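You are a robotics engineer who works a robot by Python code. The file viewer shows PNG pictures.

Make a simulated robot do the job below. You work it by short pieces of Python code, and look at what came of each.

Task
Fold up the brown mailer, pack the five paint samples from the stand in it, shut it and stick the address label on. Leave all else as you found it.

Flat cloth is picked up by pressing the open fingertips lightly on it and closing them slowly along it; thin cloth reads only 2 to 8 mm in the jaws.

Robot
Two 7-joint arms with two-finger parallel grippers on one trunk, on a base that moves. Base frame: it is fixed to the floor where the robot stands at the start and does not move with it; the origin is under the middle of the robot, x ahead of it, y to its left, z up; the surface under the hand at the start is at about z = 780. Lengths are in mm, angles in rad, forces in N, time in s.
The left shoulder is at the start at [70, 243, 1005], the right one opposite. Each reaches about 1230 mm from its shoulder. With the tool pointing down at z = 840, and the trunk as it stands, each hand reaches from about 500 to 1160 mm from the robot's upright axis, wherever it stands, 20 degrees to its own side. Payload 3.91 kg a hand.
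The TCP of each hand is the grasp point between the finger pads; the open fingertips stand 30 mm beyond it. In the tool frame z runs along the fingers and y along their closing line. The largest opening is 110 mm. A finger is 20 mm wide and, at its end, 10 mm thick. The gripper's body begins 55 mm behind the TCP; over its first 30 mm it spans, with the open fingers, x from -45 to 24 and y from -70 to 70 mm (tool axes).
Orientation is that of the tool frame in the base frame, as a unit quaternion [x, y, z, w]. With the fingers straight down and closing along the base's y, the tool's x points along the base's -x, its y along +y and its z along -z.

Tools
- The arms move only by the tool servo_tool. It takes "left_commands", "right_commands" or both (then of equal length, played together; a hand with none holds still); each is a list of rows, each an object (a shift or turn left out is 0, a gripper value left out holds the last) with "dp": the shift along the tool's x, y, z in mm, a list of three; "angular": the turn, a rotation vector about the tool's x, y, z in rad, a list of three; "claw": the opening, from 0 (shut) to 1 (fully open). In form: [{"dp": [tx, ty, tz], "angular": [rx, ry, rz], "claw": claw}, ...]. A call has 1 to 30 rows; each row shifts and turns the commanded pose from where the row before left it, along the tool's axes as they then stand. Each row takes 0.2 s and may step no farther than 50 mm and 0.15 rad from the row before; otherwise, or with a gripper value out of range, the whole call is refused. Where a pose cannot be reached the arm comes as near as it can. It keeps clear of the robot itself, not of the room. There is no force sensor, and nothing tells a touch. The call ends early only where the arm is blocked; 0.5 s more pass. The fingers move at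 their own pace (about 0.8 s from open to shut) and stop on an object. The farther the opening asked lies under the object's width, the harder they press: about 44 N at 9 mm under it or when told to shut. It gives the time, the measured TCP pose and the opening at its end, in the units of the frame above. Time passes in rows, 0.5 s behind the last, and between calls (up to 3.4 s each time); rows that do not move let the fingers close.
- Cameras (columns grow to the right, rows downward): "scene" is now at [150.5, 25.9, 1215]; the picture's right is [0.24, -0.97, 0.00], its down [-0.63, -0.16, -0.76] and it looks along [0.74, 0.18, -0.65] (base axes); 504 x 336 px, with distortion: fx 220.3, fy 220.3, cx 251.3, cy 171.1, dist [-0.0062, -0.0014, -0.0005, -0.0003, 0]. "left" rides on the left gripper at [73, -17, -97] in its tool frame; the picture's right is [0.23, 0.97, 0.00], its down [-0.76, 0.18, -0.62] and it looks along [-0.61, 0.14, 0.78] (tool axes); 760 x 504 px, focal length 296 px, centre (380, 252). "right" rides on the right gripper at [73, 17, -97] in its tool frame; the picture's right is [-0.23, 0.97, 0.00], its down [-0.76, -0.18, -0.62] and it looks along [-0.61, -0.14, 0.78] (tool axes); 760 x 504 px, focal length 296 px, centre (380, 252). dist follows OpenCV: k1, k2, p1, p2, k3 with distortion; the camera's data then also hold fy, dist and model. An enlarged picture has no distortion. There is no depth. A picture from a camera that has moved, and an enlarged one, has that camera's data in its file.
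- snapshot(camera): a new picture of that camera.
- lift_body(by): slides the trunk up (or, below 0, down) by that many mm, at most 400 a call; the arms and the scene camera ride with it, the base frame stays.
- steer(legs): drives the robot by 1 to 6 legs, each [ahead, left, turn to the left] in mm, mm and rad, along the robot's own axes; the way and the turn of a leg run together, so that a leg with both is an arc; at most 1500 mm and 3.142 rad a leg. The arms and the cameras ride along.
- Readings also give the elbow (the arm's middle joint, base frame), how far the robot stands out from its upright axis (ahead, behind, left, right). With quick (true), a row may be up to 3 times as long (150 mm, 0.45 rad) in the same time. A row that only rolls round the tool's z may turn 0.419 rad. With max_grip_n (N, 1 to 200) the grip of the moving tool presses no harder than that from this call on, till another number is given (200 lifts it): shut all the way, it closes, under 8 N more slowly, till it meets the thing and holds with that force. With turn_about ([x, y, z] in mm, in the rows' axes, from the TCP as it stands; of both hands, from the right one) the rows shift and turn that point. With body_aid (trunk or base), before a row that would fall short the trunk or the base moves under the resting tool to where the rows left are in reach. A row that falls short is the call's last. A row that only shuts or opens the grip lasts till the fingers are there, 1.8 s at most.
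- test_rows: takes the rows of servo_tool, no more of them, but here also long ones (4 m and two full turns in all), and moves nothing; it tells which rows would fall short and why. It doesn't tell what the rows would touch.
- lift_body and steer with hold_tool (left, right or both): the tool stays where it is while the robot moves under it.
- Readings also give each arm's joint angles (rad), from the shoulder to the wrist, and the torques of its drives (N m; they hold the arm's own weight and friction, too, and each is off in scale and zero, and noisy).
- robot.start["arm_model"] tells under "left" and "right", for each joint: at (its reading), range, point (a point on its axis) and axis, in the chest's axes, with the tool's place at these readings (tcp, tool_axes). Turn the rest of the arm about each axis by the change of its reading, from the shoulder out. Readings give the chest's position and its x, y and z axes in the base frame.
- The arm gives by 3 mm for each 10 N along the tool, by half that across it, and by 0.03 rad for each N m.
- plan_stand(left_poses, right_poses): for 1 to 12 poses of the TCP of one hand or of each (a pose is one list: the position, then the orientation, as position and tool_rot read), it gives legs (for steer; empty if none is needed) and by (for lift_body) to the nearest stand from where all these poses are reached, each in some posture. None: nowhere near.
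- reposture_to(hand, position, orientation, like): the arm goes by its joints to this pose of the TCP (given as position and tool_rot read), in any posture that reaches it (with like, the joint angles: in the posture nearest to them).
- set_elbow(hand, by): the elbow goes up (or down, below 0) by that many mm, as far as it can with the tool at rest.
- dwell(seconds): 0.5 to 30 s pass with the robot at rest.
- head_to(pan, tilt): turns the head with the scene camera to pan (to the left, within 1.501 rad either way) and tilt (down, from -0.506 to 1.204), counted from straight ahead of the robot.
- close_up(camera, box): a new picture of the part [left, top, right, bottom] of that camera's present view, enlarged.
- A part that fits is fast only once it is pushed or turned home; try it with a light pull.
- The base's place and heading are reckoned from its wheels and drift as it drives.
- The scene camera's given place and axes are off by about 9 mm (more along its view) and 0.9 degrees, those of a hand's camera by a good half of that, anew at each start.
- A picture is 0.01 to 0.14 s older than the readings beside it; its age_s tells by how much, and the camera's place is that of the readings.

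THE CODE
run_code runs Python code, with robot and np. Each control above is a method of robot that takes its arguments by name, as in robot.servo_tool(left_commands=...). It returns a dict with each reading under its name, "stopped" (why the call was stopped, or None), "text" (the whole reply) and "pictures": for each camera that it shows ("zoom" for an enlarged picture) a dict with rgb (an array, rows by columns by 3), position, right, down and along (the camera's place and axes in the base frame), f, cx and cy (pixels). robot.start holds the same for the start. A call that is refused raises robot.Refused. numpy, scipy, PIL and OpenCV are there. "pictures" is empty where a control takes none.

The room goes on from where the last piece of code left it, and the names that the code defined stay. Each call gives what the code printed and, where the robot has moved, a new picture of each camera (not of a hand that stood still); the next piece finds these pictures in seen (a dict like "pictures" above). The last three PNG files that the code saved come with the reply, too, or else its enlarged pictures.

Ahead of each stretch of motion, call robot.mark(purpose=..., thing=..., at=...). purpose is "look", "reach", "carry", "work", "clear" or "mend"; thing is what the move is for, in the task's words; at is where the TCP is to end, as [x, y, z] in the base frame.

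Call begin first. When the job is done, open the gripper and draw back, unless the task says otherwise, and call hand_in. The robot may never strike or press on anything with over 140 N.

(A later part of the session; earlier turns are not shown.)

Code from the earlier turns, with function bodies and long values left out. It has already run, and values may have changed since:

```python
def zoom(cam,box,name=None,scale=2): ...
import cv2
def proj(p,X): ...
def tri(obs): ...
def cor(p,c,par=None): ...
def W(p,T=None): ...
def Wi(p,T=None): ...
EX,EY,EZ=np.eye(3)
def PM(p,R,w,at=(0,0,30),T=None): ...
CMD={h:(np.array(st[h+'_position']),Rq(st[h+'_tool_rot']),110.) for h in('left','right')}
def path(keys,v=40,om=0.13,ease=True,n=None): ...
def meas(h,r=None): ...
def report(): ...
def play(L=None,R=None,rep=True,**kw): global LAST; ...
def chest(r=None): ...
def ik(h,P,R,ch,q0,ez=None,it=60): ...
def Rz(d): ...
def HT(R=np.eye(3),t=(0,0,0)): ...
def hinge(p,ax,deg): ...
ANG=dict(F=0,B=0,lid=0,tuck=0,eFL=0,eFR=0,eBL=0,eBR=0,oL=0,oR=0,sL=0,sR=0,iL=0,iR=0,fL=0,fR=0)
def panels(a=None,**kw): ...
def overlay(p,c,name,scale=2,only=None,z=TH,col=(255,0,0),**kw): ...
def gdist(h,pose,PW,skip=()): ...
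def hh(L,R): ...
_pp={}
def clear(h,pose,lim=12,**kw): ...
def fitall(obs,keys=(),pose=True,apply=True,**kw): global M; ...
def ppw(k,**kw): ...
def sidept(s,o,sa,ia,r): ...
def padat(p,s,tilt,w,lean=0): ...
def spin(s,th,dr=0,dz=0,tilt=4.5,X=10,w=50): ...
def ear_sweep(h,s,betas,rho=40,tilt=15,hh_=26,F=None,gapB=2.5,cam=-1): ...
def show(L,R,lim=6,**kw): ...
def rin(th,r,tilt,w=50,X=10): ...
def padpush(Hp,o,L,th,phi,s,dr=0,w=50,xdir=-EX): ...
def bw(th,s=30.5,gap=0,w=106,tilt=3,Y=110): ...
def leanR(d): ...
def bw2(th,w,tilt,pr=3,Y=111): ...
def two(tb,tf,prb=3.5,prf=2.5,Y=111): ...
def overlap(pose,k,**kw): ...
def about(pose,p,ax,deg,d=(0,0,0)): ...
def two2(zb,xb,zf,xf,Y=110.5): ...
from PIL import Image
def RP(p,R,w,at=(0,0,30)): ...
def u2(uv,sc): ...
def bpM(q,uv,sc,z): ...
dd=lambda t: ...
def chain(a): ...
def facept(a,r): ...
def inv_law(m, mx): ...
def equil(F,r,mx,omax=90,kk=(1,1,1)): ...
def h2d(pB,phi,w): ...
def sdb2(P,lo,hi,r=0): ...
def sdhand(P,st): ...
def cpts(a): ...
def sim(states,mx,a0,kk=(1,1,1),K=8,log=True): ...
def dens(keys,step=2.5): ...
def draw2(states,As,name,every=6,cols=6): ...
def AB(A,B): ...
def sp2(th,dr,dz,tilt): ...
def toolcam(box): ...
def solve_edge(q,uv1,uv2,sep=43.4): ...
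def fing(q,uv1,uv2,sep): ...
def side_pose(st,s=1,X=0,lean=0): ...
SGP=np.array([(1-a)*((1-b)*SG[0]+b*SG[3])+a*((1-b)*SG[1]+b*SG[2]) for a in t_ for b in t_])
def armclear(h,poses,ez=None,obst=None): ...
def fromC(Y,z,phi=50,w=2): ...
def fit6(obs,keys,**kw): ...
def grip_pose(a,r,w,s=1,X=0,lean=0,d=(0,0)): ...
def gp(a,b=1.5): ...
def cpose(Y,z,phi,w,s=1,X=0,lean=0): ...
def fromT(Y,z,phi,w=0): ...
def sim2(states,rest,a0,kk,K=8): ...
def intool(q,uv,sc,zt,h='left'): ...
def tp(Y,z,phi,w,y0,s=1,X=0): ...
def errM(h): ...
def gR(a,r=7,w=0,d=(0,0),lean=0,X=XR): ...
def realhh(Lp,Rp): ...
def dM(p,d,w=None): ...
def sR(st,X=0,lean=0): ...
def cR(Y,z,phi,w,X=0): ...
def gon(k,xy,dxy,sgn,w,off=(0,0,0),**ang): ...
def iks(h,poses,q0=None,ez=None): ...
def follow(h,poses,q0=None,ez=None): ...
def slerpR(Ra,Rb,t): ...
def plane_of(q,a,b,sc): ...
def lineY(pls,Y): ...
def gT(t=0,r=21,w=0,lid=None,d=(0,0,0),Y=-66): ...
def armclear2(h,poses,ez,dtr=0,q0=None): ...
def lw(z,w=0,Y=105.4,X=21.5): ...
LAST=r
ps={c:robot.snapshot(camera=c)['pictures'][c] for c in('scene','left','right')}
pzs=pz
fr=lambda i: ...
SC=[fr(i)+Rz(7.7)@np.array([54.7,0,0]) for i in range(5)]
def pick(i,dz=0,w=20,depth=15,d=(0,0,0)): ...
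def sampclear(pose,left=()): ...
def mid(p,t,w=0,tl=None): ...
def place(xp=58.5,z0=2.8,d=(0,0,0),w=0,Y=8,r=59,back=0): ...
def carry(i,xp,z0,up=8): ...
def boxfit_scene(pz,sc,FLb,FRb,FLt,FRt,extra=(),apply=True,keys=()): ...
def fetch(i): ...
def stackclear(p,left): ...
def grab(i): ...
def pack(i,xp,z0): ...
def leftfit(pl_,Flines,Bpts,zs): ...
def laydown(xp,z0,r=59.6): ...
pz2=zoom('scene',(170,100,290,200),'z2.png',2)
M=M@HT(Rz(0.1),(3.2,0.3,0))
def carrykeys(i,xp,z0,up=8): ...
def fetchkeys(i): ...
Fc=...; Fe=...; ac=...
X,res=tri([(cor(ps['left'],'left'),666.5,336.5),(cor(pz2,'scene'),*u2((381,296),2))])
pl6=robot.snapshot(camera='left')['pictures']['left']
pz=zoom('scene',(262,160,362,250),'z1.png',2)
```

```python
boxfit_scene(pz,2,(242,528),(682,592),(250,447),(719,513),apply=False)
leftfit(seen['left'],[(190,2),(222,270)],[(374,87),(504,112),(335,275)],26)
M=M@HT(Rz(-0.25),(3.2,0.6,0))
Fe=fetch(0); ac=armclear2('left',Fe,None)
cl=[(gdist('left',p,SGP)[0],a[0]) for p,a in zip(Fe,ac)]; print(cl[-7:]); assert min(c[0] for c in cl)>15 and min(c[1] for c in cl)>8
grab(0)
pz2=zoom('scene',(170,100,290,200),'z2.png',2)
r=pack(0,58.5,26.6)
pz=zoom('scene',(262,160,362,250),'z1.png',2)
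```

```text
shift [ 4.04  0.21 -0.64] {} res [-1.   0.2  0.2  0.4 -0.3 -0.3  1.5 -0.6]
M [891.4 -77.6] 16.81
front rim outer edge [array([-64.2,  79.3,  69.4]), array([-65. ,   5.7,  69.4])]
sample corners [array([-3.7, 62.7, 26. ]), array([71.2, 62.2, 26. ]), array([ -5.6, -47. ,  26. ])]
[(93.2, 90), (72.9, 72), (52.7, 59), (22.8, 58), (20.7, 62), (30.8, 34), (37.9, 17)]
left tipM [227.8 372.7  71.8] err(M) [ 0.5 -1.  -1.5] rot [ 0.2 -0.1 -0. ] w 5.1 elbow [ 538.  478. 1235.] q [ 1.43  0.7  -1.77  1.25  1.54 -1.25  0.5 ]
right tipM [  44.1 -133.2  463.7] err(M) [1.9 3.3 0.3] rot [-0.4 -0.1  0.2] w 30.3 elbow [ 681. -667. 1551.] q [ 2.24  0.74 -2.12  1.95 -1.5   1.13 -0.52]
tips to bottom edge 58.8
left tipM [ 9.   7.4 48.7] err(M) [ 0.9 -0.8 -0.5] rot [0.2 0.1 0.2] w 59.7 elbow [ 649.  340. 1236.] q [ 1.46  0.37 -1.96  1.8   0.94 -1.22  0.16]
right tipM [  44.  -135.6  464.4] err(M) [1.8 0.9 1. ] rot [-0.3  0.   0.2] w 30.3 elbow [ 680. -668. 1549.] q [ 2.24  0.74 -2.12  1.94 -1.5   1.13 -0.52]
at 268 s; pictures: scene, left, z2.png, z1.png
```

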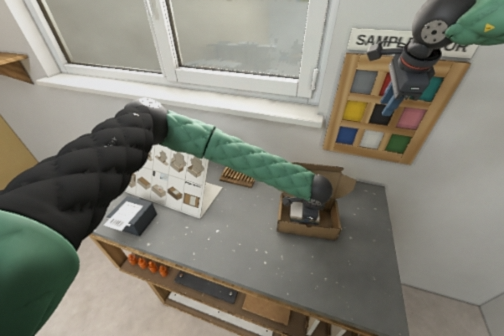

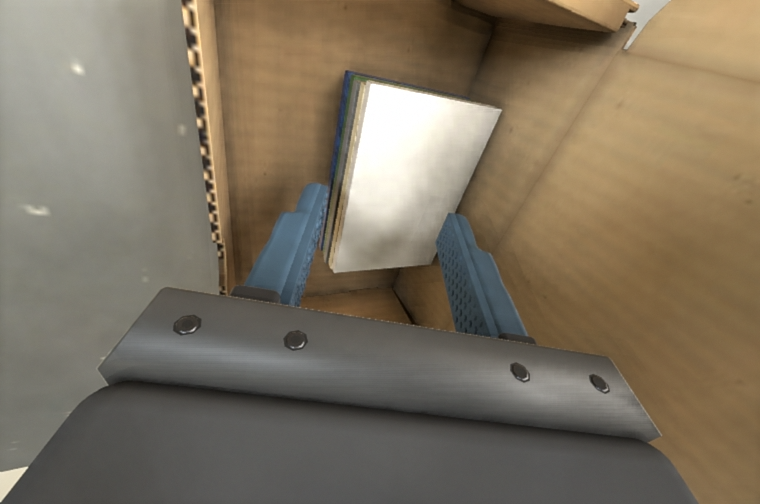

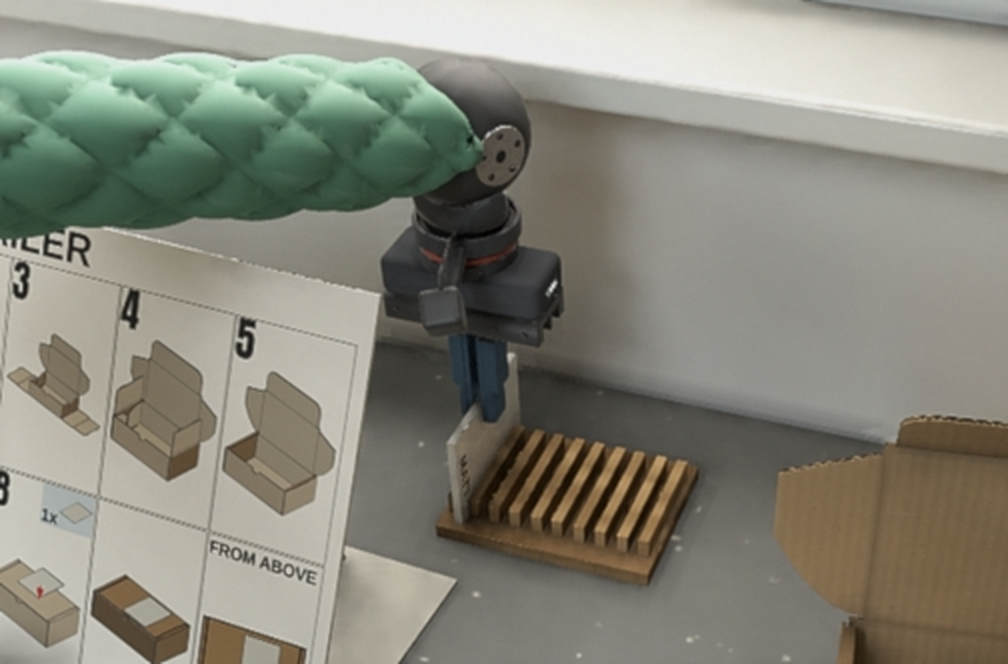

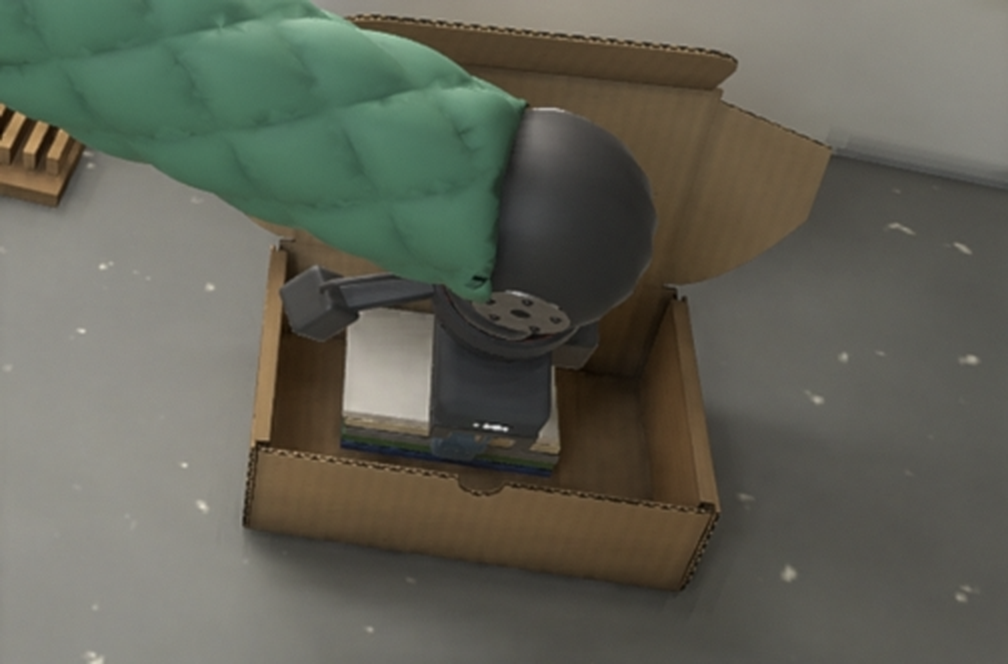

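```python
boxfit_scene(pz,2,(242,528),(682,591),(250,447),(719,513),apply=False)
leftfit(seen['left'],[(182,2),(217,270)],[(369,81),(502,109),(334,272)],31.8)
Mold=HT(Rz(16.41),(878.6,-81.5,780))
def orthoP(p,c,T,x0,x1,y0,y1,s=4,z=2.8,Mw=None,poly=None):
    Mw=M if Mw is None else Mw; q=cor(p,c)
    xs=np.arange(x1,x0,-1/s); ys=np.arange(y1,y0,-1/s); Xg,Yg=np.meshgrid(xs,ys,indexing='ij')
    P=W(np.stack([Xg,Yg,np.full_like(Xg,z)],-1)@T[:3,:3].T+T[:3,3],Mw); uv=proj(q,P).astype(np.float32)
    im=cv2.remap(np.ascontiguousarray(p['rgb']),uv[...,0],uv[...,1],cv2.INTER_CUBIC)
    for x in np.arange(np.ceil(x0/10)*10,x1,10):
        r=int(round((x1-x)*s)); cv2.putText(im,str(int(x)),(2,r+4),0,0.4,(255,0,0),1)
        for y in np.arange(np.ceil(y0/10)*10,y1,10): cv2.drawMarker(im,(int(round((y1-y)*s)),r),(255,0,0),0,3,1)
    for y in np.arange(np.ceil(y0/10)*10,y1,10): cv2.putText(im,str(int(y)),(int(round((y1-y)*s))-12,10),0,0.4,(255,0,0),1)
    return im
TL=panels()['lid'][0]
a=orthoP(ps['left'],'left',TL,120,275,80,170,s=5,Mw=Mold); b=orthoP(pzs,'scene',TL,120,275,-170,-80,s=5,Mw=Mold); c=orthoP(pz,'scene',TL,120,275,-170,-80,s=5)
Image.fromarray(np.hstack([a,b,c])).save('o1.png')
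overlay(pz,'scene','o2.png',scale=3)
pr=robot.snapshot(camera='right')['pictures']['right']; pr2=zoom('right',(90,0,350,150),None); overlay(pr2,'right','o3.png',scale=2)
```

```text
shift [ 1.12 -0.31 -0.31] {} res [-1.   0.2  0.1  0.6 -0.2 -0.3  1.4 -0.8]
M [894.3 -76.1] 16.56
front rim outer edge [array([-67.6,  77. ,  69.4]), array([-68.1,  -1.7,  69.4])]
sample corners [array([-7.7, 63.2, 31.8]), array([67.7, 62.6, 31.8]), array([ -7.1, -46.2,  31.8])]
at 268 s; pictures: o1.png, o2.png, o3.png
```

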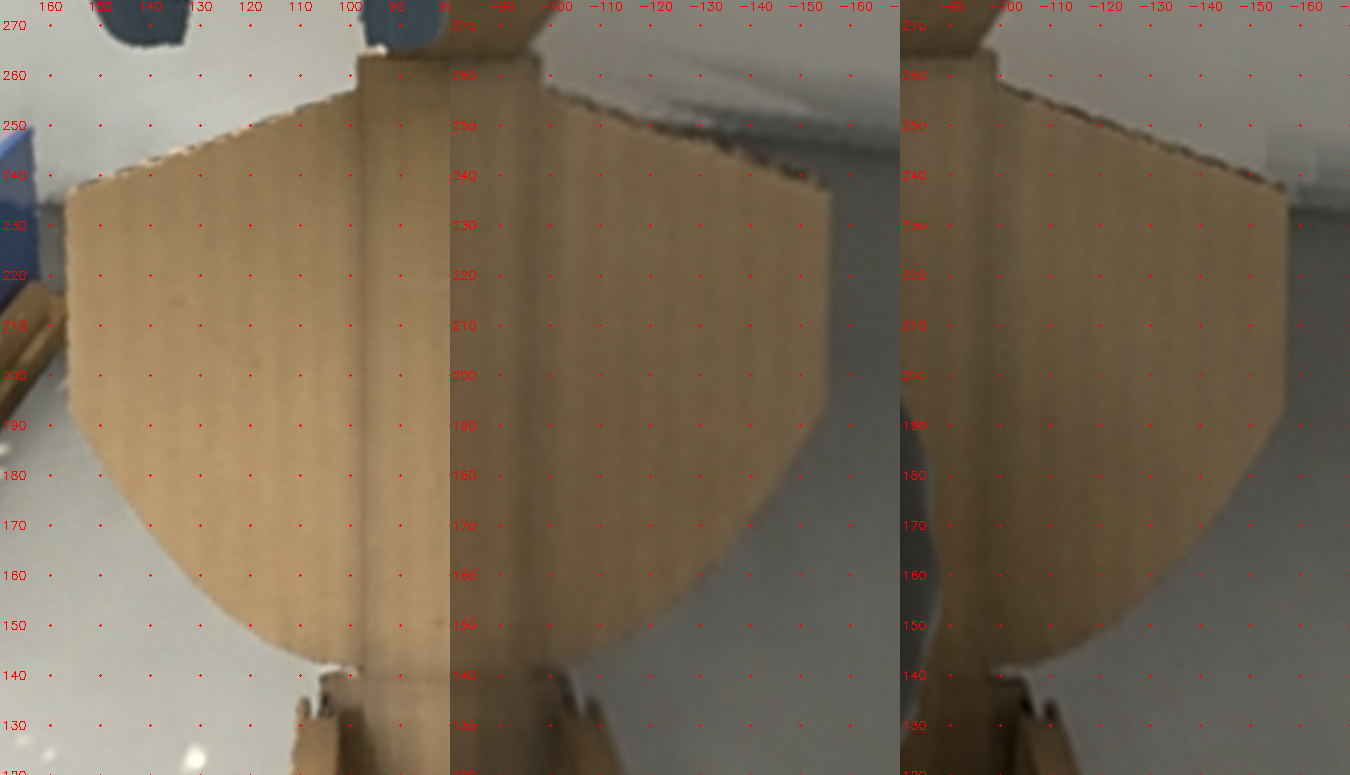

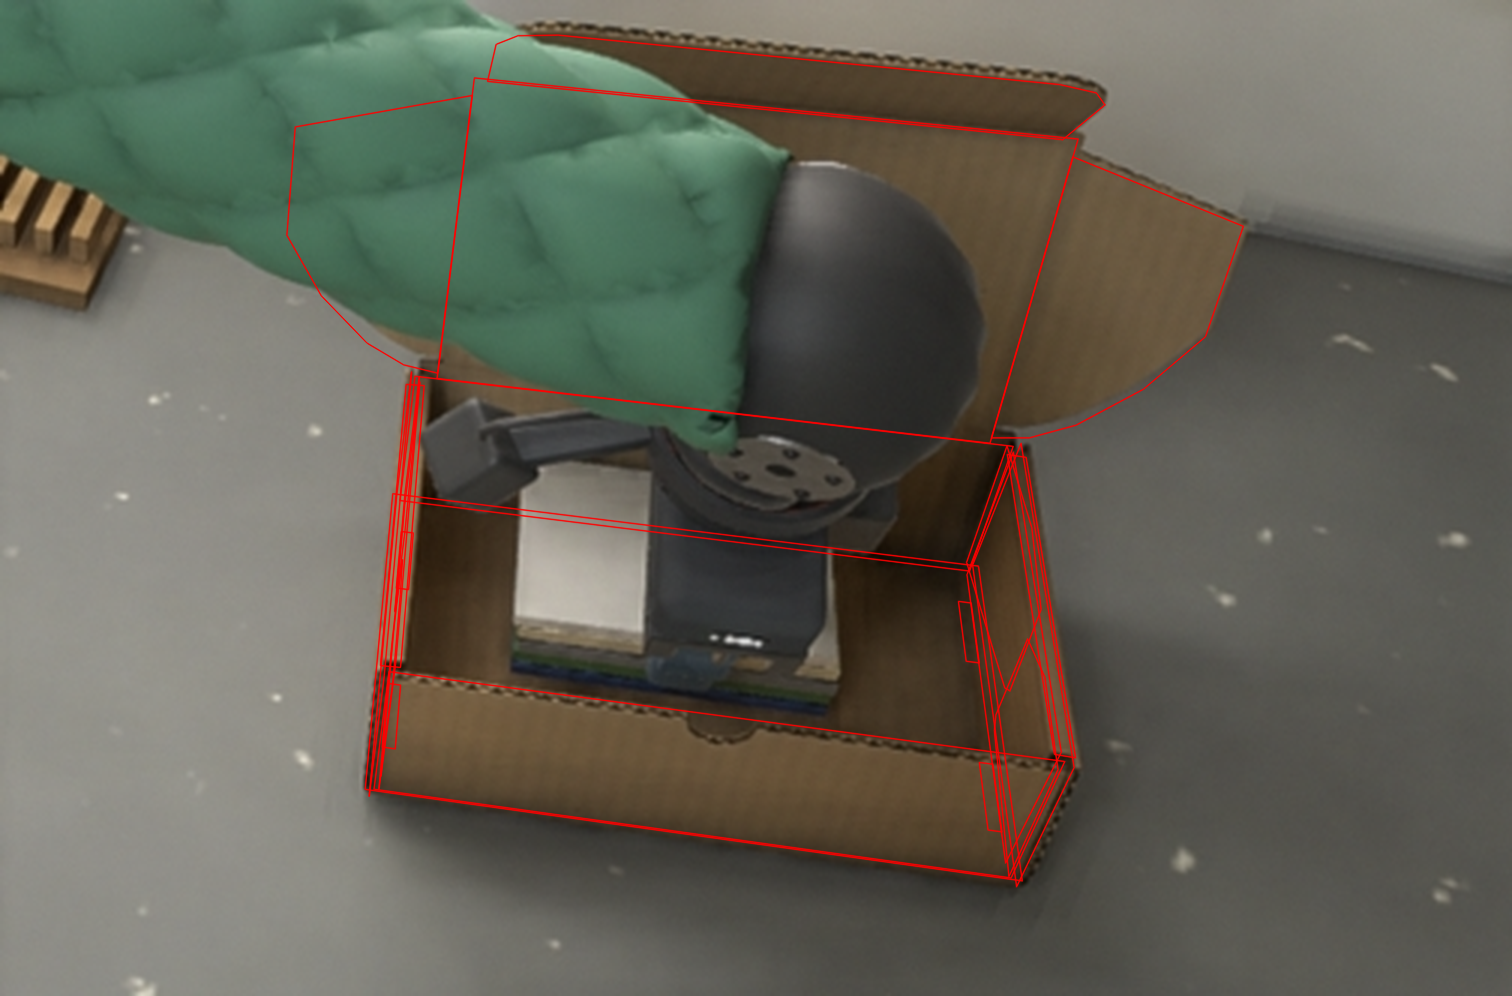

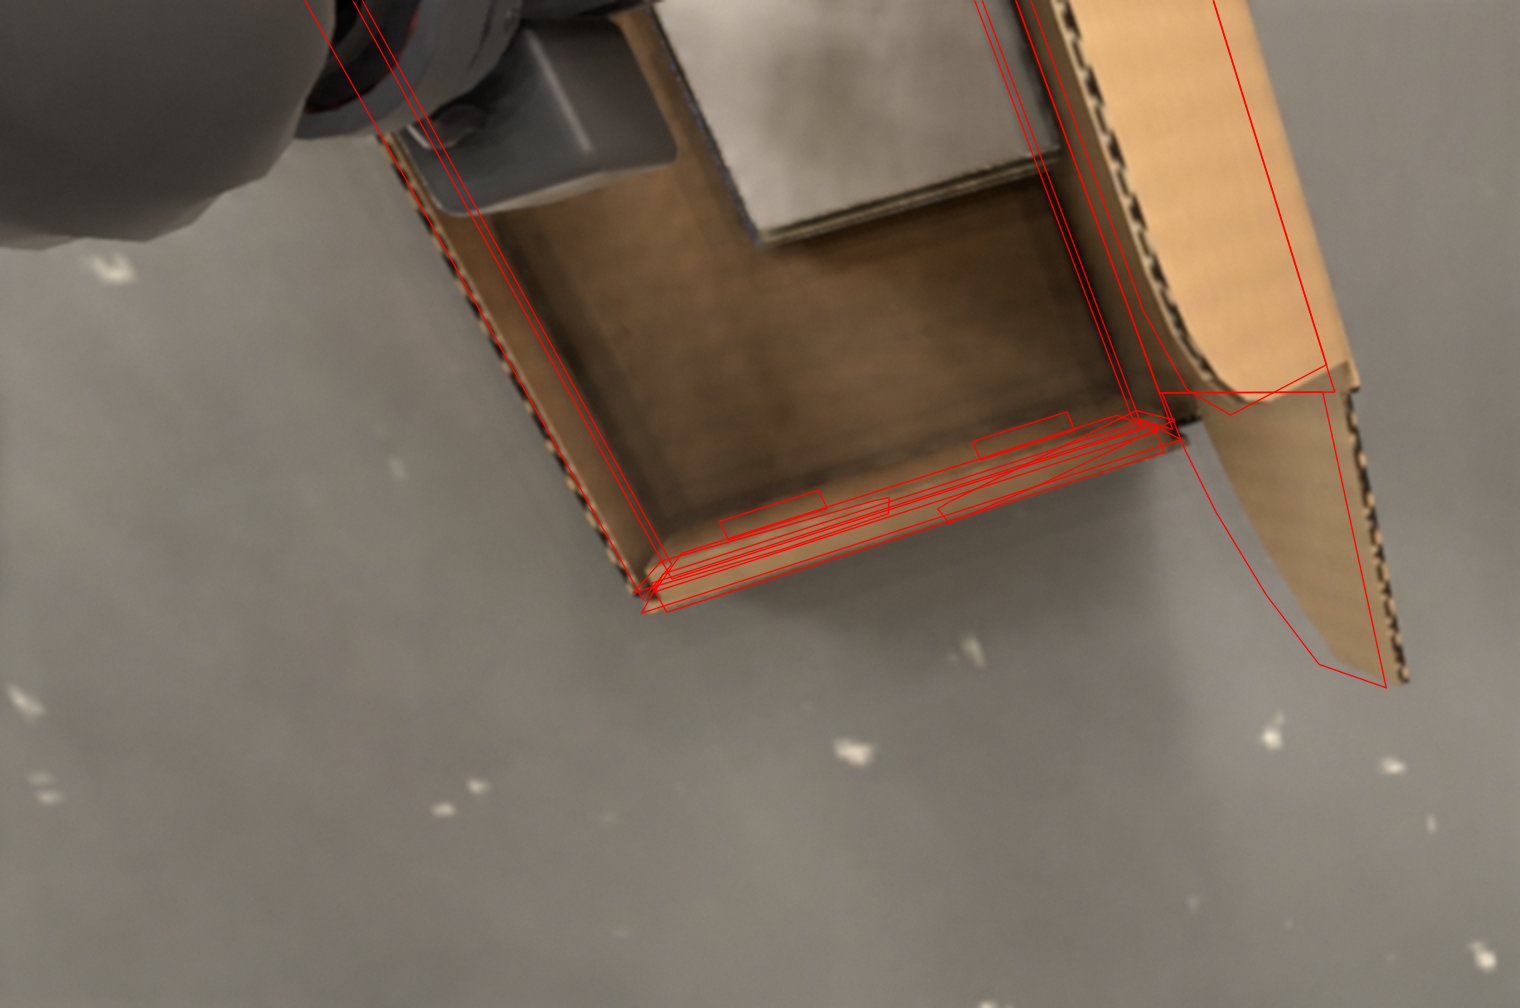

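```python
pl7=seen['left']
pl8=zoom('left',(560,0,700,90),'z1.png',2)
obs=[(pr2,'right','B',(133.5,-105.5,1.4),(1200,418),2),(pr2,'right','F',(-134.5,-105.5,1.4),(637,594),2),(pr2,'right','oR',(-68,-176.5,1.4),(643,610),2),(pr2,'right','oR',(68,-176.5,1.4),(1186,440),2),
(pr2,'right','fR',(236,-156,1.4),(1406,683),2),(pr2,'right','lid',(263,-97.5,1.4),(1357,387),2),
(pz,'scene','B',(133.5,-105.5,1.4),(1013,436),3),(pz,'scene','B',(133.5,105.5,1.4),(421,361),3),(pz,'scene','fR',(236,-156,1.4),(1246,221),3),(pz,'scene','lid',(263,-97.5,1.4),(1082,136),3),
(pz,'scene','base',(-68,109.7,0),(242,528),2),(pz,'scene','base',(-68,-109.7,0),(682,591),2),(pz,'scene','oL',(-68,176.5,0),(250,447),2),(pz,'scene','oR',(-68,-176.5,0),(719,513),2),
(pl7,'left','B',(133.5,105.5,1.4),(636,28),1),(pl7,'left','oL',(68,176.5,1.4),(636,8),1)]
fitall(obs,keys=('B','F','lid','fR','oR','oL'),apply=False)
q=cor(pr2,'right'); s_=cor(pz,'scene')
print('tuck top',lineY([plane_of(q,(1063,0),(1165,290),2),plane_of(s_,(560,27),(1050,73),3)],-30))
```

```text
shift [ 1.18 -0.61 -0.4 ] {'B': 84.1, 'F': 89.0, 'lid': -0.5, 'fR': -0.1, 'oR': 90.6, 'oL': 90.1} res [-0.1  1.8  0.3  1.6 -0.1  0.3 -0.6  0.5 -0.4  0.8 -0.4  1.1  0.1 -1.2 -0.8 -0.2 -0.7 -0.9 -0.8 -1.4 -0.7  0.   0.3  0.7  0.2 -0.5 -0.4 -1.  -0.  -2.   0.6
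  0.2]
M [894.3 -76.1] 16.56
tuck top [ 53.51193274 246.5388106 ]
at 268 s; pictures: z1.png
```

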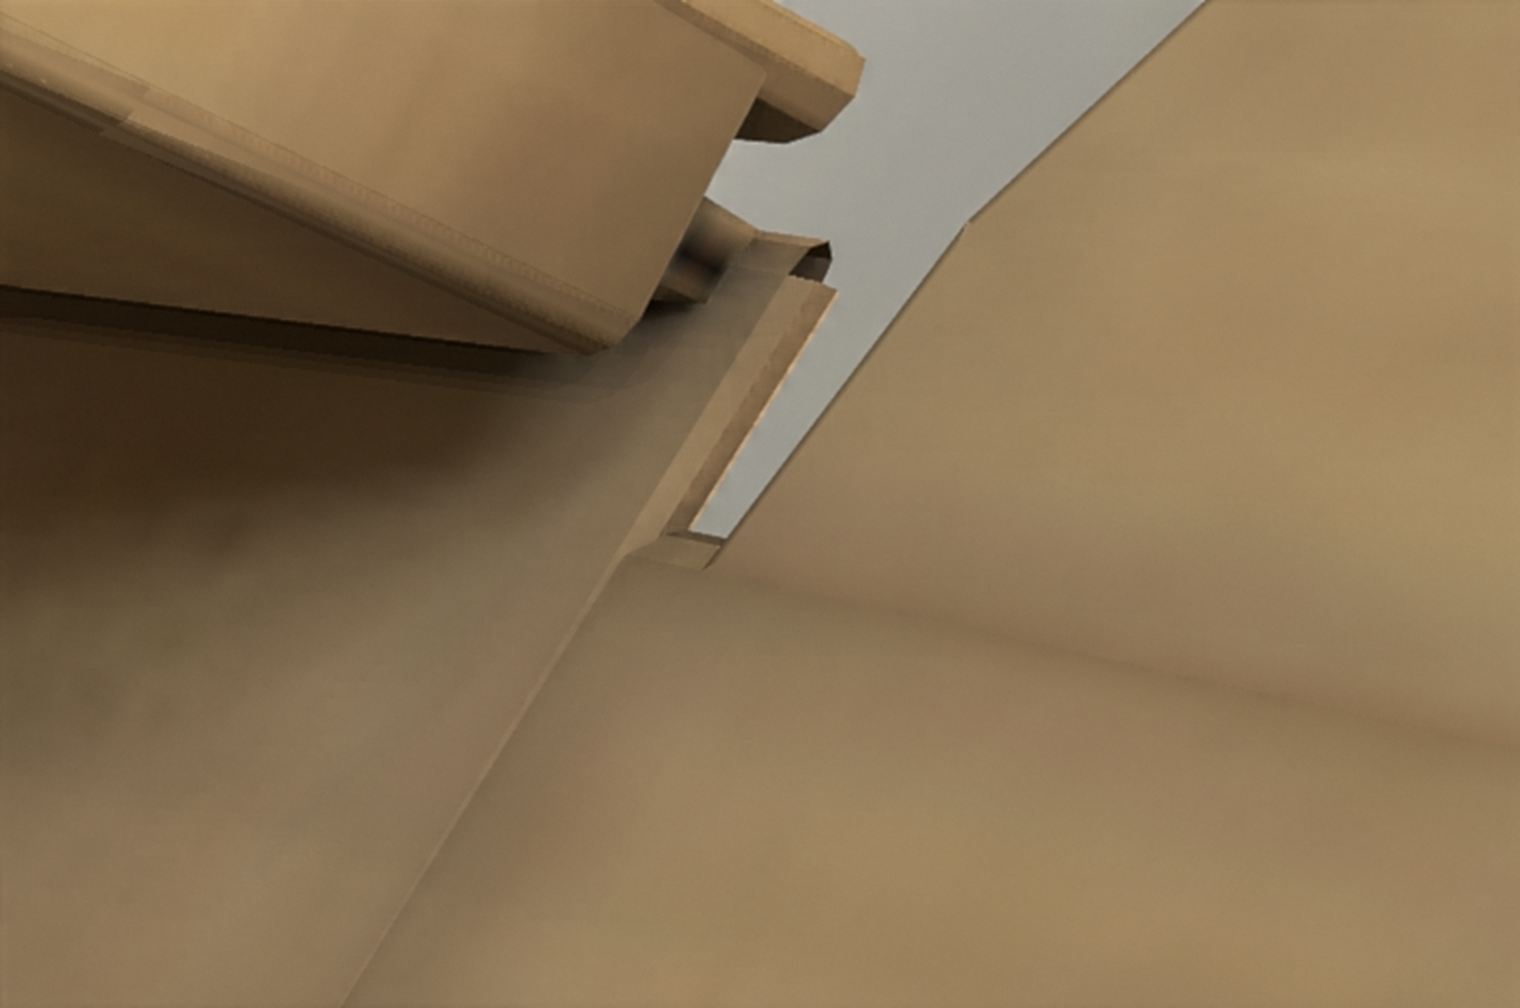

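```python
M=M@HT(Rz(-0.35),(1.0,-0.4,0))
def panels(a=None,**kw):
    a=dict(ANG if a is None else a); a.update(kw); P={}
    P['base']=(np.eye(4),[(-66.5,-108.5),(-66.5,108.5),(66.5,108.5),(66.5,-108.5)])
    TF=hinge((-66.5,0),EY,a['F']); TB=hinge((66.5,0),-EY,a['B']); TL=TB@hinge((134.5,0),-EY,a['lid'])
    P['F']=(TF,[(-66.5,-105.5),(-134.5,-105.5),(-134.5,105.5),(-66.5,105.5)])
    P['B']=(TB,[(66.5,-105.5),(134.5,-105.5),(134.5,105.5),(66.5,105.5)])
    P['lid']=(TL,[(134.5,-97.5),(264,-97.5),(264,97.5),(134.5,97.5)])
    P['tuck']=(TL@hinge((264,0),-EY,a['tuck']),[(264,-93),(309,-93),(321,-87),(326,-75),(326,75),(321,87),(309,93),(264,93)])
    for s,n in((1,'L'),(-1,'R')):
        To=hinge((0,s*108.5),s*EX,a['o'+n]); Ts=To@hinge((0,s*176.5),s*EX,a['s'+n]); Ti=Ts@hinge((0,s*183),s*EX,a['i'+n])
        P['o'+n]=(To,[(-68,s*108.5),(-68,s*176.5),(68,s*176.5),(68,s*108.5)])
        P['s'+n]=(Ts,[(-63,s*176.5),(-63,s*183),(63,s*183),(63,s*176.5)])
        P['i'+n]=(Ti,[(-63,s*183),(-61,s*249),(61,s*249),(63,s*183)])
        P['f'+n]=(TL@hinge((0,s*97.5),s*EX,a['f'+n]),[(x,s*y) for x,y in[(137.5,97.5),(141,110),(147,120),(156,130),(168,140),(192,156),(237,156),(257,97.5)]])
    return P
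ANG.update(B=84.3,F=89,lid=-0.6,tuck=39,oL=90,oR=90,fL=0,fR=0)
T=panels()['tuck'][0]; print(T@np.array([326,0,1.4,1]),T@np.array([264,0,1.4,1]))
```

```text
[ 53.9694364    0.         249.95539097   1.        ] [ 87.46433627   0.         197.78172249   1.        ]
at 268 s; pictures: none, as the robot has not moved
```

```python
_pp.clear(); ANG['tuck']=41
def gF(h,f=0,beta=None,B=None,w=0,back=0,a=94,b=38,al=12,d=(0,0,0)):
    s=1 if h=='left' else -1; n='fL' if s>0 else 'fR'; kw={n:f}
    if B is not None: kw['B']=B
    if beta is not None: kw['lid']=beta+90-kw.get('B',ANG['B'])
    al=np.radians(al); dxy=np.array([-np.cos(al),-s*np.sin(al)]); xy=np.array([134.5+a,s*(97.5+b)])-back*dxy
    return dM(gon(n,xy,dxy,-1,w,**kw),d)
b0=ANG['B']+ANG['lid']-90
SEQ=[(0,b0,84.3),(32,b0,84.3),(64,b0+2,85),(90,b0+8,87),(97,12,89),(97,26,90),(97,40,90),(96,55,90)]
for h in('left','right'):
    print(h,'cam dir',(M[:3,:3].T@gF(h)[1][:,0]).round(2))
    ks=[gF(h,f,be,B) for f,be,B in SEQ]
    pp=path([CMD[h],gF(h,back=30)],v=40)
    o=follow(h,pp+path(ks,n=28,ease=False))
    print(np.round(o[len(pp)::4],2)); print(np.round(o[-1],2))
for f,be,B in SEQ:
    L=gF('left',f,be,B,w=2.8); R_=gF('right',f,be,B,w=2.8); kw=dict(fL=f,fR=f,B=B,lid=be+90-B)
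    c=lambda h,p:{k:v for k,v in clear(h,p,lim=15,**kw).items() if k not in('fL','fR')}
    print(f,be,Wi(L[0]+30*L[1][:,2]).round(0),c('left',L),c('right',R_),realhh(L,R_),gdist('left',L,SGP))
```

```text
left cam dir [-0.02  0.98 -0.21]
[[   1.52    0.63   -1.78    1.63    1.71   -1.19   -0.44    0.   1277.61]
 [   1.55    0.64   -1.82    1.7     1.62   -1.15    0.01    0.   1289.18]
 [   1.58    0.63   -1.85    1.76    1.51   -1.14    0.48    0.   1299.33]
 [   1.59    0.61   -1.87    1.81    1.4    -1.17    0.95    0.   1306.05]
 [   1.59    0.57   -1.88    1.86    1.26   -1.23    1.43    0.   1305.85]
 [   1.57    0.55   -1.95    2.02    0.84   -1.31    1.88    0.   1291.92]
 [   1.49    0.51   -2.07    2.11    0.34   -1.49    2.14    0.   1250.55]]
[   1.42    0.45   -2.18    2.08    0.02   -1.66    2.25    0.   1212.12]
right cam dir [0.02 0.98 0.21]
[[   1.76    0.62   -2.14    1.56   -1.16    1.05   -0.81    0.   1367.51]
 [   1.82    0.63   -2.21    1.64   -1.22    0.95   -0.37    0.   1392.38]
 [   1.89    0.6    -2.3     1.72   -1.31    0.86    0.1     0.   1421.79]
 [   1.95    0.55   -2.38    1.8    -1.43    0.79    0.62    0.   1453.72]
 [   2.      0.48   -2.46    1.87   -1.62    0.74    1.22    0.   1481.14]
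 [   1.97    0.5    -2.48    2.06   -2.3     0.82    1.95    0.   1464.08]
 [   1.79    0.57   -2.45    2.16   -2.91    1.15    2.27    0.   1373.89]]
[   1.64    0.56   -2.48    2.14   -3.27    1.39    2.39    0.   1306.74]
0 -6.299999999999997 [ 84. 135. 162.] {} {} 173.5 (119.8, 'cam')
32 -6.299999999999997 [ 64. 130. 165.] {} {} 176.5 (166.8, 'wr')
64 -4.299999999999997 [ 45. 114. 165.] {'tuck': (8.1, 'rail')} {'tuck': (8.1, 'rail')} 124.4 (206.0, 'body')
90 1.7000000000000028 [ 29.  97. 162.] {'tuck': (3.3, 'rail')} {'tuck': (3.3, 'rail')} 85.0 (237.7, 'rail')
97 12 [ 11.  93. 153.] {'tuck': (1.3, 'g-')} {'tuck': (1.3, 'g-')} 63.2 (252.3, 'rail')
97 26 [ -9.  93. 137.] {'tuck': (1.3, 'g-')} {'tuck': (1.3, 'g-')} 63.2 (264.2, 'rail')
97 40 [-23.  93. 117.] {'tuck': (1.3, 'g-')} {'tuck': (1.3, 'g-')} 63.2 (273.2, 'rail')
96 55 [-32.  94.  92.] {'tuck': (1.8, 'g-'), 'oL': (13.2, 'f+'), 'sL': (11.1, 'f+'), 'iL': (12.4, 'f+')} {'tuck': (1.8, 'g-'), 'oR': (13.2, 'f+'), 'sR': (11.3, 'f+'), 'iR': (12.6, 'f+')} 66.2 (277.7, 'rail')
at 268 s; pictures: none, as the robot has not moved
```

```python
def follow2(h,poses,q0=None,ez=None,dtr=0):
    q=np.array(LAST[h+'_joint angles'] if q0 is None else q0); cp,cR=chest(); ch=(cp+np.array([0,0,dtr]),cR); out=[]
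    for p in poses:
        q,e,pts=ik(h,p[0],p[1],ch,q,ez=ez); out.append(np.r_[q,e,pts[3][2]])
    return np.array(out)
kw=dict(a=93,b=45,al=5)
SEQ2=[(0,b0,84.3),(32,b0,84.3),(64,b0+2,85),(90,b0+8,87),(97,12,89),(97,26,90),(97,40,90),(97,45,90),(97,50,90),(96,55,90)]
ks=[gF('right',f,be,B,**kw) for f,be,B in SEQ2]
pp=path([CMD['right'],gF('right',back=30,**kw)],v=40)
for dtr,ez in ((0,None),(0,1250),(0,1150),(0,1050),(0,980),(-200,1050),(-200,950),(-300,900)):
    o=follow2('right',pp+ks,ez=ez,dtr=dtr); print(dtr,ez,'j5',o[-4:,4].round(2),np.round(o[-1],2),'start',np.round(o[len(pp)],2))
# label grasp with the left hand
Rl=np.stack([np.cross([0,0,1],[1,0,0]),[0,0,1],[1,0,0]],1)
for sg in (1,-1):
    R_=Rz(8.5)@Rl@Rz(0 if sg>0 else 180); lab=(np.array([505,512,852.]),R_,20)
    for dtr in (0,-200):
        q0=[1.42,0.45,-2.18,2.08,0.02,-1.66,2.25]; st=gF('left',96,55,90)
        o=follow2('left',path([st,lab]),q0=q0,dtr=dtr); print('label cam',R_[:,0].round(1),dtr,np.round(o[-1],2))
```

```text
0 None j5 [-2.8  -2.92 -3.04 -3.16] [   1.69    0.55   -2.5     2.15   -3.16    1.28    2.39    0.   1330.7 ] start [   1.77    0.58   -2.17    1.54   -1.21    1.13   -0.86    0.   1377.19]
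0 1250 j5 [-2.79 -2.93 -3.07 -3.2 ] [   1.5     0.71   -2.25    2.15   -3.2     1.28    2.14    0.   1250.  ] start [   1.46    0.67   -1.68    1.54   -1.52    1.41   -0.8     0.   1250.  ]
0 1150 j5 [-2.82 -2.96 -3.1  -3.23] [   1.2     0.83   -1.88    2.15   -3.23    1.26    1.86    0.   1150.  ] start [   1.2     0.66   -1.29    1.54   -1.73    1.63   -0.81    0.   1150.  ]
0 1050 j5 [-2.86 -2.99 -3.13 -3.27] [   0.84    0.85   -1.46    2.15   -3.27    1.23    1.59    0.   1050.  ] start [   0.96    0.55   -0.9     1.54   -1.97    1.86   -0.87    0.   1050.  ]
0 980 j5 [-2.9  -3.02 -3.15 -3.28] [  0.59   0.8   -1.17   2.15  -3.28   1.2    1.39   0.   980.  ] start [  0.82   0.42  -0.63   1.54  -2.21   2.04  -0.98   0.   980.  ]
-200 1050 j5 [-2.47 -2.6  -2.74 -2.88] [   1.44    0.9    -1.74    2.35   -2.88    1.36    1.7     0.   1050.  ] start [   1.43    0.66   -1.25    1.57   -1.55    1.81   -0.74    0.   1050.  ]
-200 950 j5 [-2.53 -2.65 -2.78 -2.91] [  1.12   0.89  -1.38   2.35  -2.91   1.41   1.49   0.   950.  ] start [  1.19   0.56  -0.88   1.57  -1.78   2.05  -0.76   0.   950.  ]
-300 900 j5 [-4.01 -3.9  -3.77 -3.64] [  0.91  -1.24   0.91   2.38  -3.64   1.29  -1.1    0.   900.  ] start [  1.28  -0.63   0.79   1.53  -4.43   2.28  -2.38   0.   900.  ]
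label cam [-0.1  1.   0. ] 0 [   1.65    0.68   -3.52    2.     -0.82   -2.05    1.55    0.   1306.95]
label cam [-0.1  1.   0. ] -200 [   2.6     0.95   -3.92    2.29   -1.18   -1.53    1.35    0.   1345.32]
label cam [ 0.1 -1.   0. ] 0 [   1.27    1.59   -2.4     2.     -1.45   -1.14    4.28    0.   1278.95]
label cam [ 0.1 -1.   0. ] -200 [   1.72    2.1    -2.28    2.29   -1.41   -0.45    4.14    0.   1049.32]
at 268 s; pictures: none, as the robot has not moved
```

```python
KW=dict(a=93.5,b=45,al=7)
for f,be,B in SEQ2:
    L=gF('left',f,be,B,w=2.8,**KW); R_=gF('right',f,be,B,w=2.8,**KW); kw=dict(fL=f,fR=f,B=B,lid=be+90-B)
    c=lambda h,p:{k:v for k,v in clear(h,p,lim=15,**kw).items() if k not in('fL','fR')}
    print(f,be,Wi(L[0]+30*L[1][:,2]).round(0),c('left',L),realhh(L,R_),gdist('left',L,SGP))
ks=[gF('right',f,be,B,**KW) for f,be,B in SEQ2]
for dtr in (-200,-230,-260):
    q0=np.array(LAST['right_joint angles']); st=(CMD['right'][0]+np.array([0,0,dtr]),CMD['right'][1],30)
    o=follow2('right',path([st,gF('right',back=30,**KW)],v=40)+path(ks,n=30,ease=False)[:-3]+ks[-3:],dtr=dtr); print(dtr,'j5',o[-3:,4].round(2),np.round(o[-1],2),'max j4',o[:,3].max().round(2),'j6',o[:,5].max().round(2))
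preL=gF('left',back=32,w=30,**KW)
c=Wi(CMD['left'][0]+30*CMD['left'][1][:,2]); Ra=M[:3,:3].T@CMD['left'][1]; Rb=M[:3,:3].T@preL[1]
ks=[CMD['left'],PM((c[0]-3,c[1]+6,c[2]+36),Ra,54),PM((0,62,135),slerpR(Ra,Rb,0.15),42),PM((22,128,190),slerpR(Ra,Rb,0.55),32),PM((62,148,212),slerpR(Ra,Rb,0.9),30),preL]
J1=path(ks,v=42); show(J1,None,lim=20)
o=follow2('left',J1); o2=follow2('left',[preL]+[gF('left',f,be,B,**KW) for f,be,B in SEQ2],q0=o[-1,:7],dtr=-230); print(np.round(o2,2))
print(armclear2('left',[preL,gF('left',**KW)],1080,-230))
```

```text
0 -6.299999999999997 [ 84. 142. 162.] {} 164.2 (124.8, 'cam')
32 -6.299999999999997 [ 60. 136. 165.] {} 168.9 (170.8, 'cam')
64 -4.299999999999997 [ 39. 117. 165.] {'tuck': (6.7, 'rail')} 122.4 (206.5, 'body')
90 1.7000000000000028 [ 22.  97. 161.] {'tuck': (2.6, 'rail')} 85.0 (237.5, 'body')
97 12 [  5.  92. 152.] {'tuck': (1.3, 'g-')} 64.2 (251.9, 'rail')
97 26 [-15.  92. 134.] {'tuck': (1.3, 'g-')} 64.2 (263.6, 'rail')
97 40 [-28.  92. 112.] {'tuck': (1.3, 'g-')} 64.2 (272.5, 'rail')
97 45 [-31.  92. 104.] {'tuck': (1.3, 'g-')} 64.2 (274.8, 'rail')
97 50 [-34.  92.  95.] {'tuck': (1.3, 'g-'), 'sL': (14.7, 'f+')} 64.2 (276.5, 'rail')
96 55 [-36.  93.  86.] {'tuck': (1.8, 'g-'), 'oL': (8.2, 'f+'), 'sL': (5.4, 'f+'), 'iL': (6.8, 'f+')} 67.0 (277.0, 'rail')
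-200 j5 [-2.64 -2.77 -2.9 ] [   2.11    0.56   -2.53    2.35   -2.9     1.22    2.36    0.   1316.4 ] max j4 2.35 j6 1.36
-230 j5 [-2.58 -2.72 -2.85] [   2.18    0.56   -2.53    2.37   -2.85    1.19    2.35    0.   1314.85] max j4 2.37 j6 1.4
-260 j5 [-2.52 -2.66 -2.79] [   2.25    0.56   -2.53    2.38   -2.79    1.16    2.34    0.   1312.38] max j4 2.38 j6 1.43
l [ 5. 12. 74.] w56 {}   hh (156.5, 'wr')
l [  0.  30. 107.] w49 {}   hh (146.5, 'wr')
l [ -0.  62. 135.] w42 {}   hh (159.0, 'wr')
l [  8.  92. 161.] w38 {'tuck': (12.2, 'rail')}   hh (162.6, 'wr')
l [ 19. 122. 185.] w33 {}   hh (169.2, 'wr')
l [ 40. 142. 205.] w31 {}   hh (179.2, 'wr')
l [ 73. 148. 208.] w30 {}   hh (192.3, 'wr')
l [ 87. 146. 194.] w30 {}   hh (204.2, 'wr')
[[   1.8     0.63   -1.68    1.61    1.91   -1.53   -0.51    0.   1177.5 ]
 [   1.77    0.63   -1.7     1.63    1.89   -1.49   -0.5     0.   1163.92]
 [   1.83    0.64   -1.76    1.72    1.86   -1.43    0.12    0.   1187.26]
 [   1.89    0.61   -1.82    1.8     1.8    -1.39    0.77    0.   1215.69]
 [   1.95    0.57   -1.88    1.87    1.7    -1.35    1.34    0.   1241.81]
 [   1.99    0.56   -1.93    2.      1.5    -1.29    1.63    0.   1257.96]
 [   2.02    0.55   -2.01    2.15    1.19   -1.27    1.88    0.   1268.13]
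 [   2.      0.51   -2.09    2.25    0.85   -1.36    2.12    0.   1261.75]
 [   1.98    0.49   -2.12    2.28    0.74   -1.42    2.19    0.   1254.59]
 [   1.96    0.47   -2.15    2.3     0.63   -1.48    2.26    0.   1245.79]
 [   1.94    0.44   -2.2     2.31    0.52   -1.54    2.3     0.   1237.52]]
[(84, 127.2, 0.0, [586.0, 442.0, 1080.0], [1.56, 0.62, -1.34, 1.61, 1.73, -1.74, -0.46]), (74, 124.8, 0.0, [583.0, 446.0, 1080.0], [1.56, 0.62, -1.4, 1.63, 1.73, -1.67, -0.46])]
at 268 s; pictures: none, as the robot has not moved
```

```python
KW=dict(a=93.5,b=47,al=8.5)
preL=gF('left',back=32,w=30,**KW); Rb=M[:3,:3].T@preL[1]
ks=[CMD['left'],PM((c[0]-4,c[1]+6,c[2]+34),Ra,54),PM((-6,64,128),slerpR(Ra,Rb,0.12),42),PM((14,130,182),slerpR(Ra,Rb,0.5),32),PM((60,150,210),slerpR(Ra,Rb,0.9),30),preL]
J1=path(ks,v=42); print([clear('left',p,lim=15) for p in J1])
Rlow=(CMD['right'][0]+np.array([0,0,-260.]),CMD['right'][1],30); print(clear('right',Rlow,lim=30),realhh(preL,Rlow))
robot.mark(purpose='reach',thing='lid side flaps of the mailer',at=[float(x) for x in gF('left',**KW)[0]])
r=play(L=J1,max_grip_n=200)
Pl=meas('left')[0]; Pr=meas('right')[0]
r=robot.lift_body(by=-260,hold_tool='left'); LAST=r; print(r['stopped'],r['t'],r['chest position'],meas('left')[0]-Pl,meas('right')[0]-Pr)
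CMD['right']=Rlow
report()
```

```text
[{}, {}, {}, {}, {}, {}, {}, {}]
{} 165.5
left tipM [ 90.1 148.2 192.1] err(M) [ 3.2 -1.1 -1.3] rot [ 0.2  0.1 -0.1] w 29.5 elbow [ 570.  449. 1294.] q [ 1.56  0.63 -1.76  1.62  1.72 -1.29 -0.52]
right tipM [  45.6 -134.9  464. ] err(M) [3.6 0.9 0.6] rot [-0.3  0.   0.2] w 30.3 elbow [ 678. -667. 1550.] q [ 2.24  0.74 -2.12  1.95 -1.5   1.13 -0.52]
None 274.8 [169.8, -172.3, 1048.2] [-0.2 -0.4  0.4] [  -1.9   -0.2 -259.9]
left tipM [ 89.8 147.9 192.5] err(M) [ 2.9 -1.5 -0.9] rot [ 0.3  0.  -0. ] w 29.5 elbow [ 562.  448. 1158.] q [ 1.82  0.63 -1.65  1.6   1.93 -1.56 -0.5 ]
right tipM [  43.7 -134.6  204.1] err(M) [1.7 1.2 0.7] rot [-0.3  0.   0.2] w 30.3 elbow [ 681. -666. 1292.] q [ 2.23  0.74 -2.12  1.94 -1.5   1.13 -0.53]
at 275 s; pictures: scene, right, left
```

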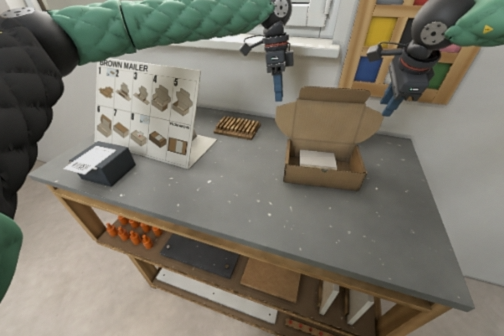

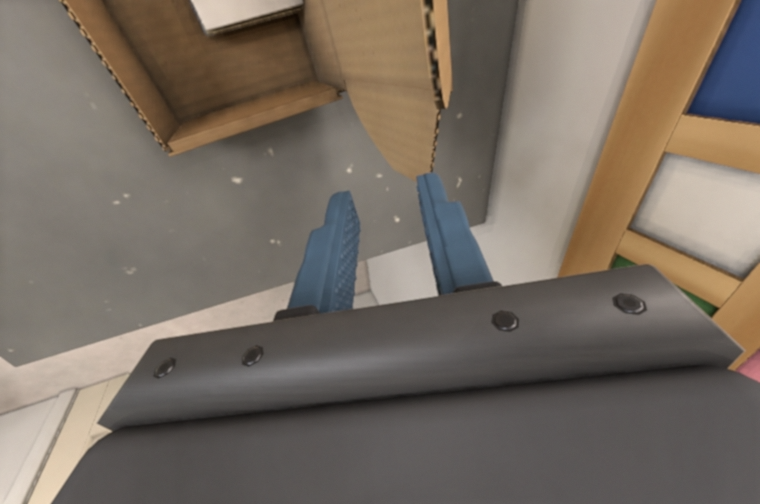

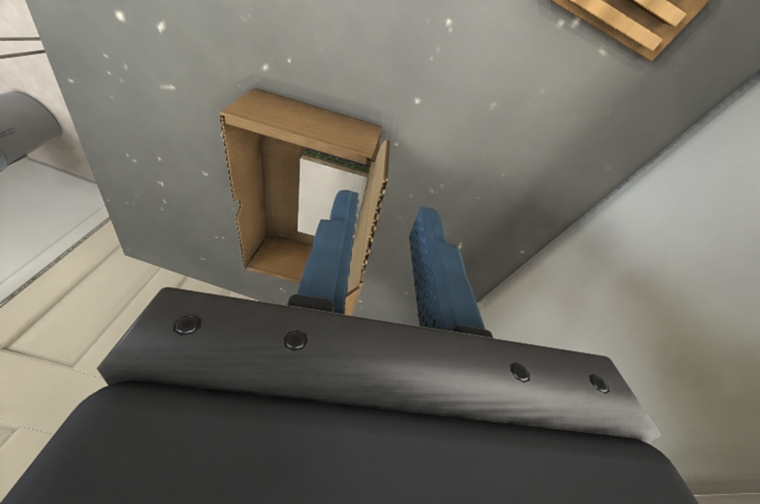

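```python
pzl=zoom('left',(200,70,440,320),None); overlay(pzl,'left','o1.png',scale=2)
overlay(seen['right'],'right','o2.png',scale=2)
plab=zoom('scene',(58,132,142,192),'z1.png',2)
```

```text
at 275 s; pictures: o1.png, o2.png, z1.png
```

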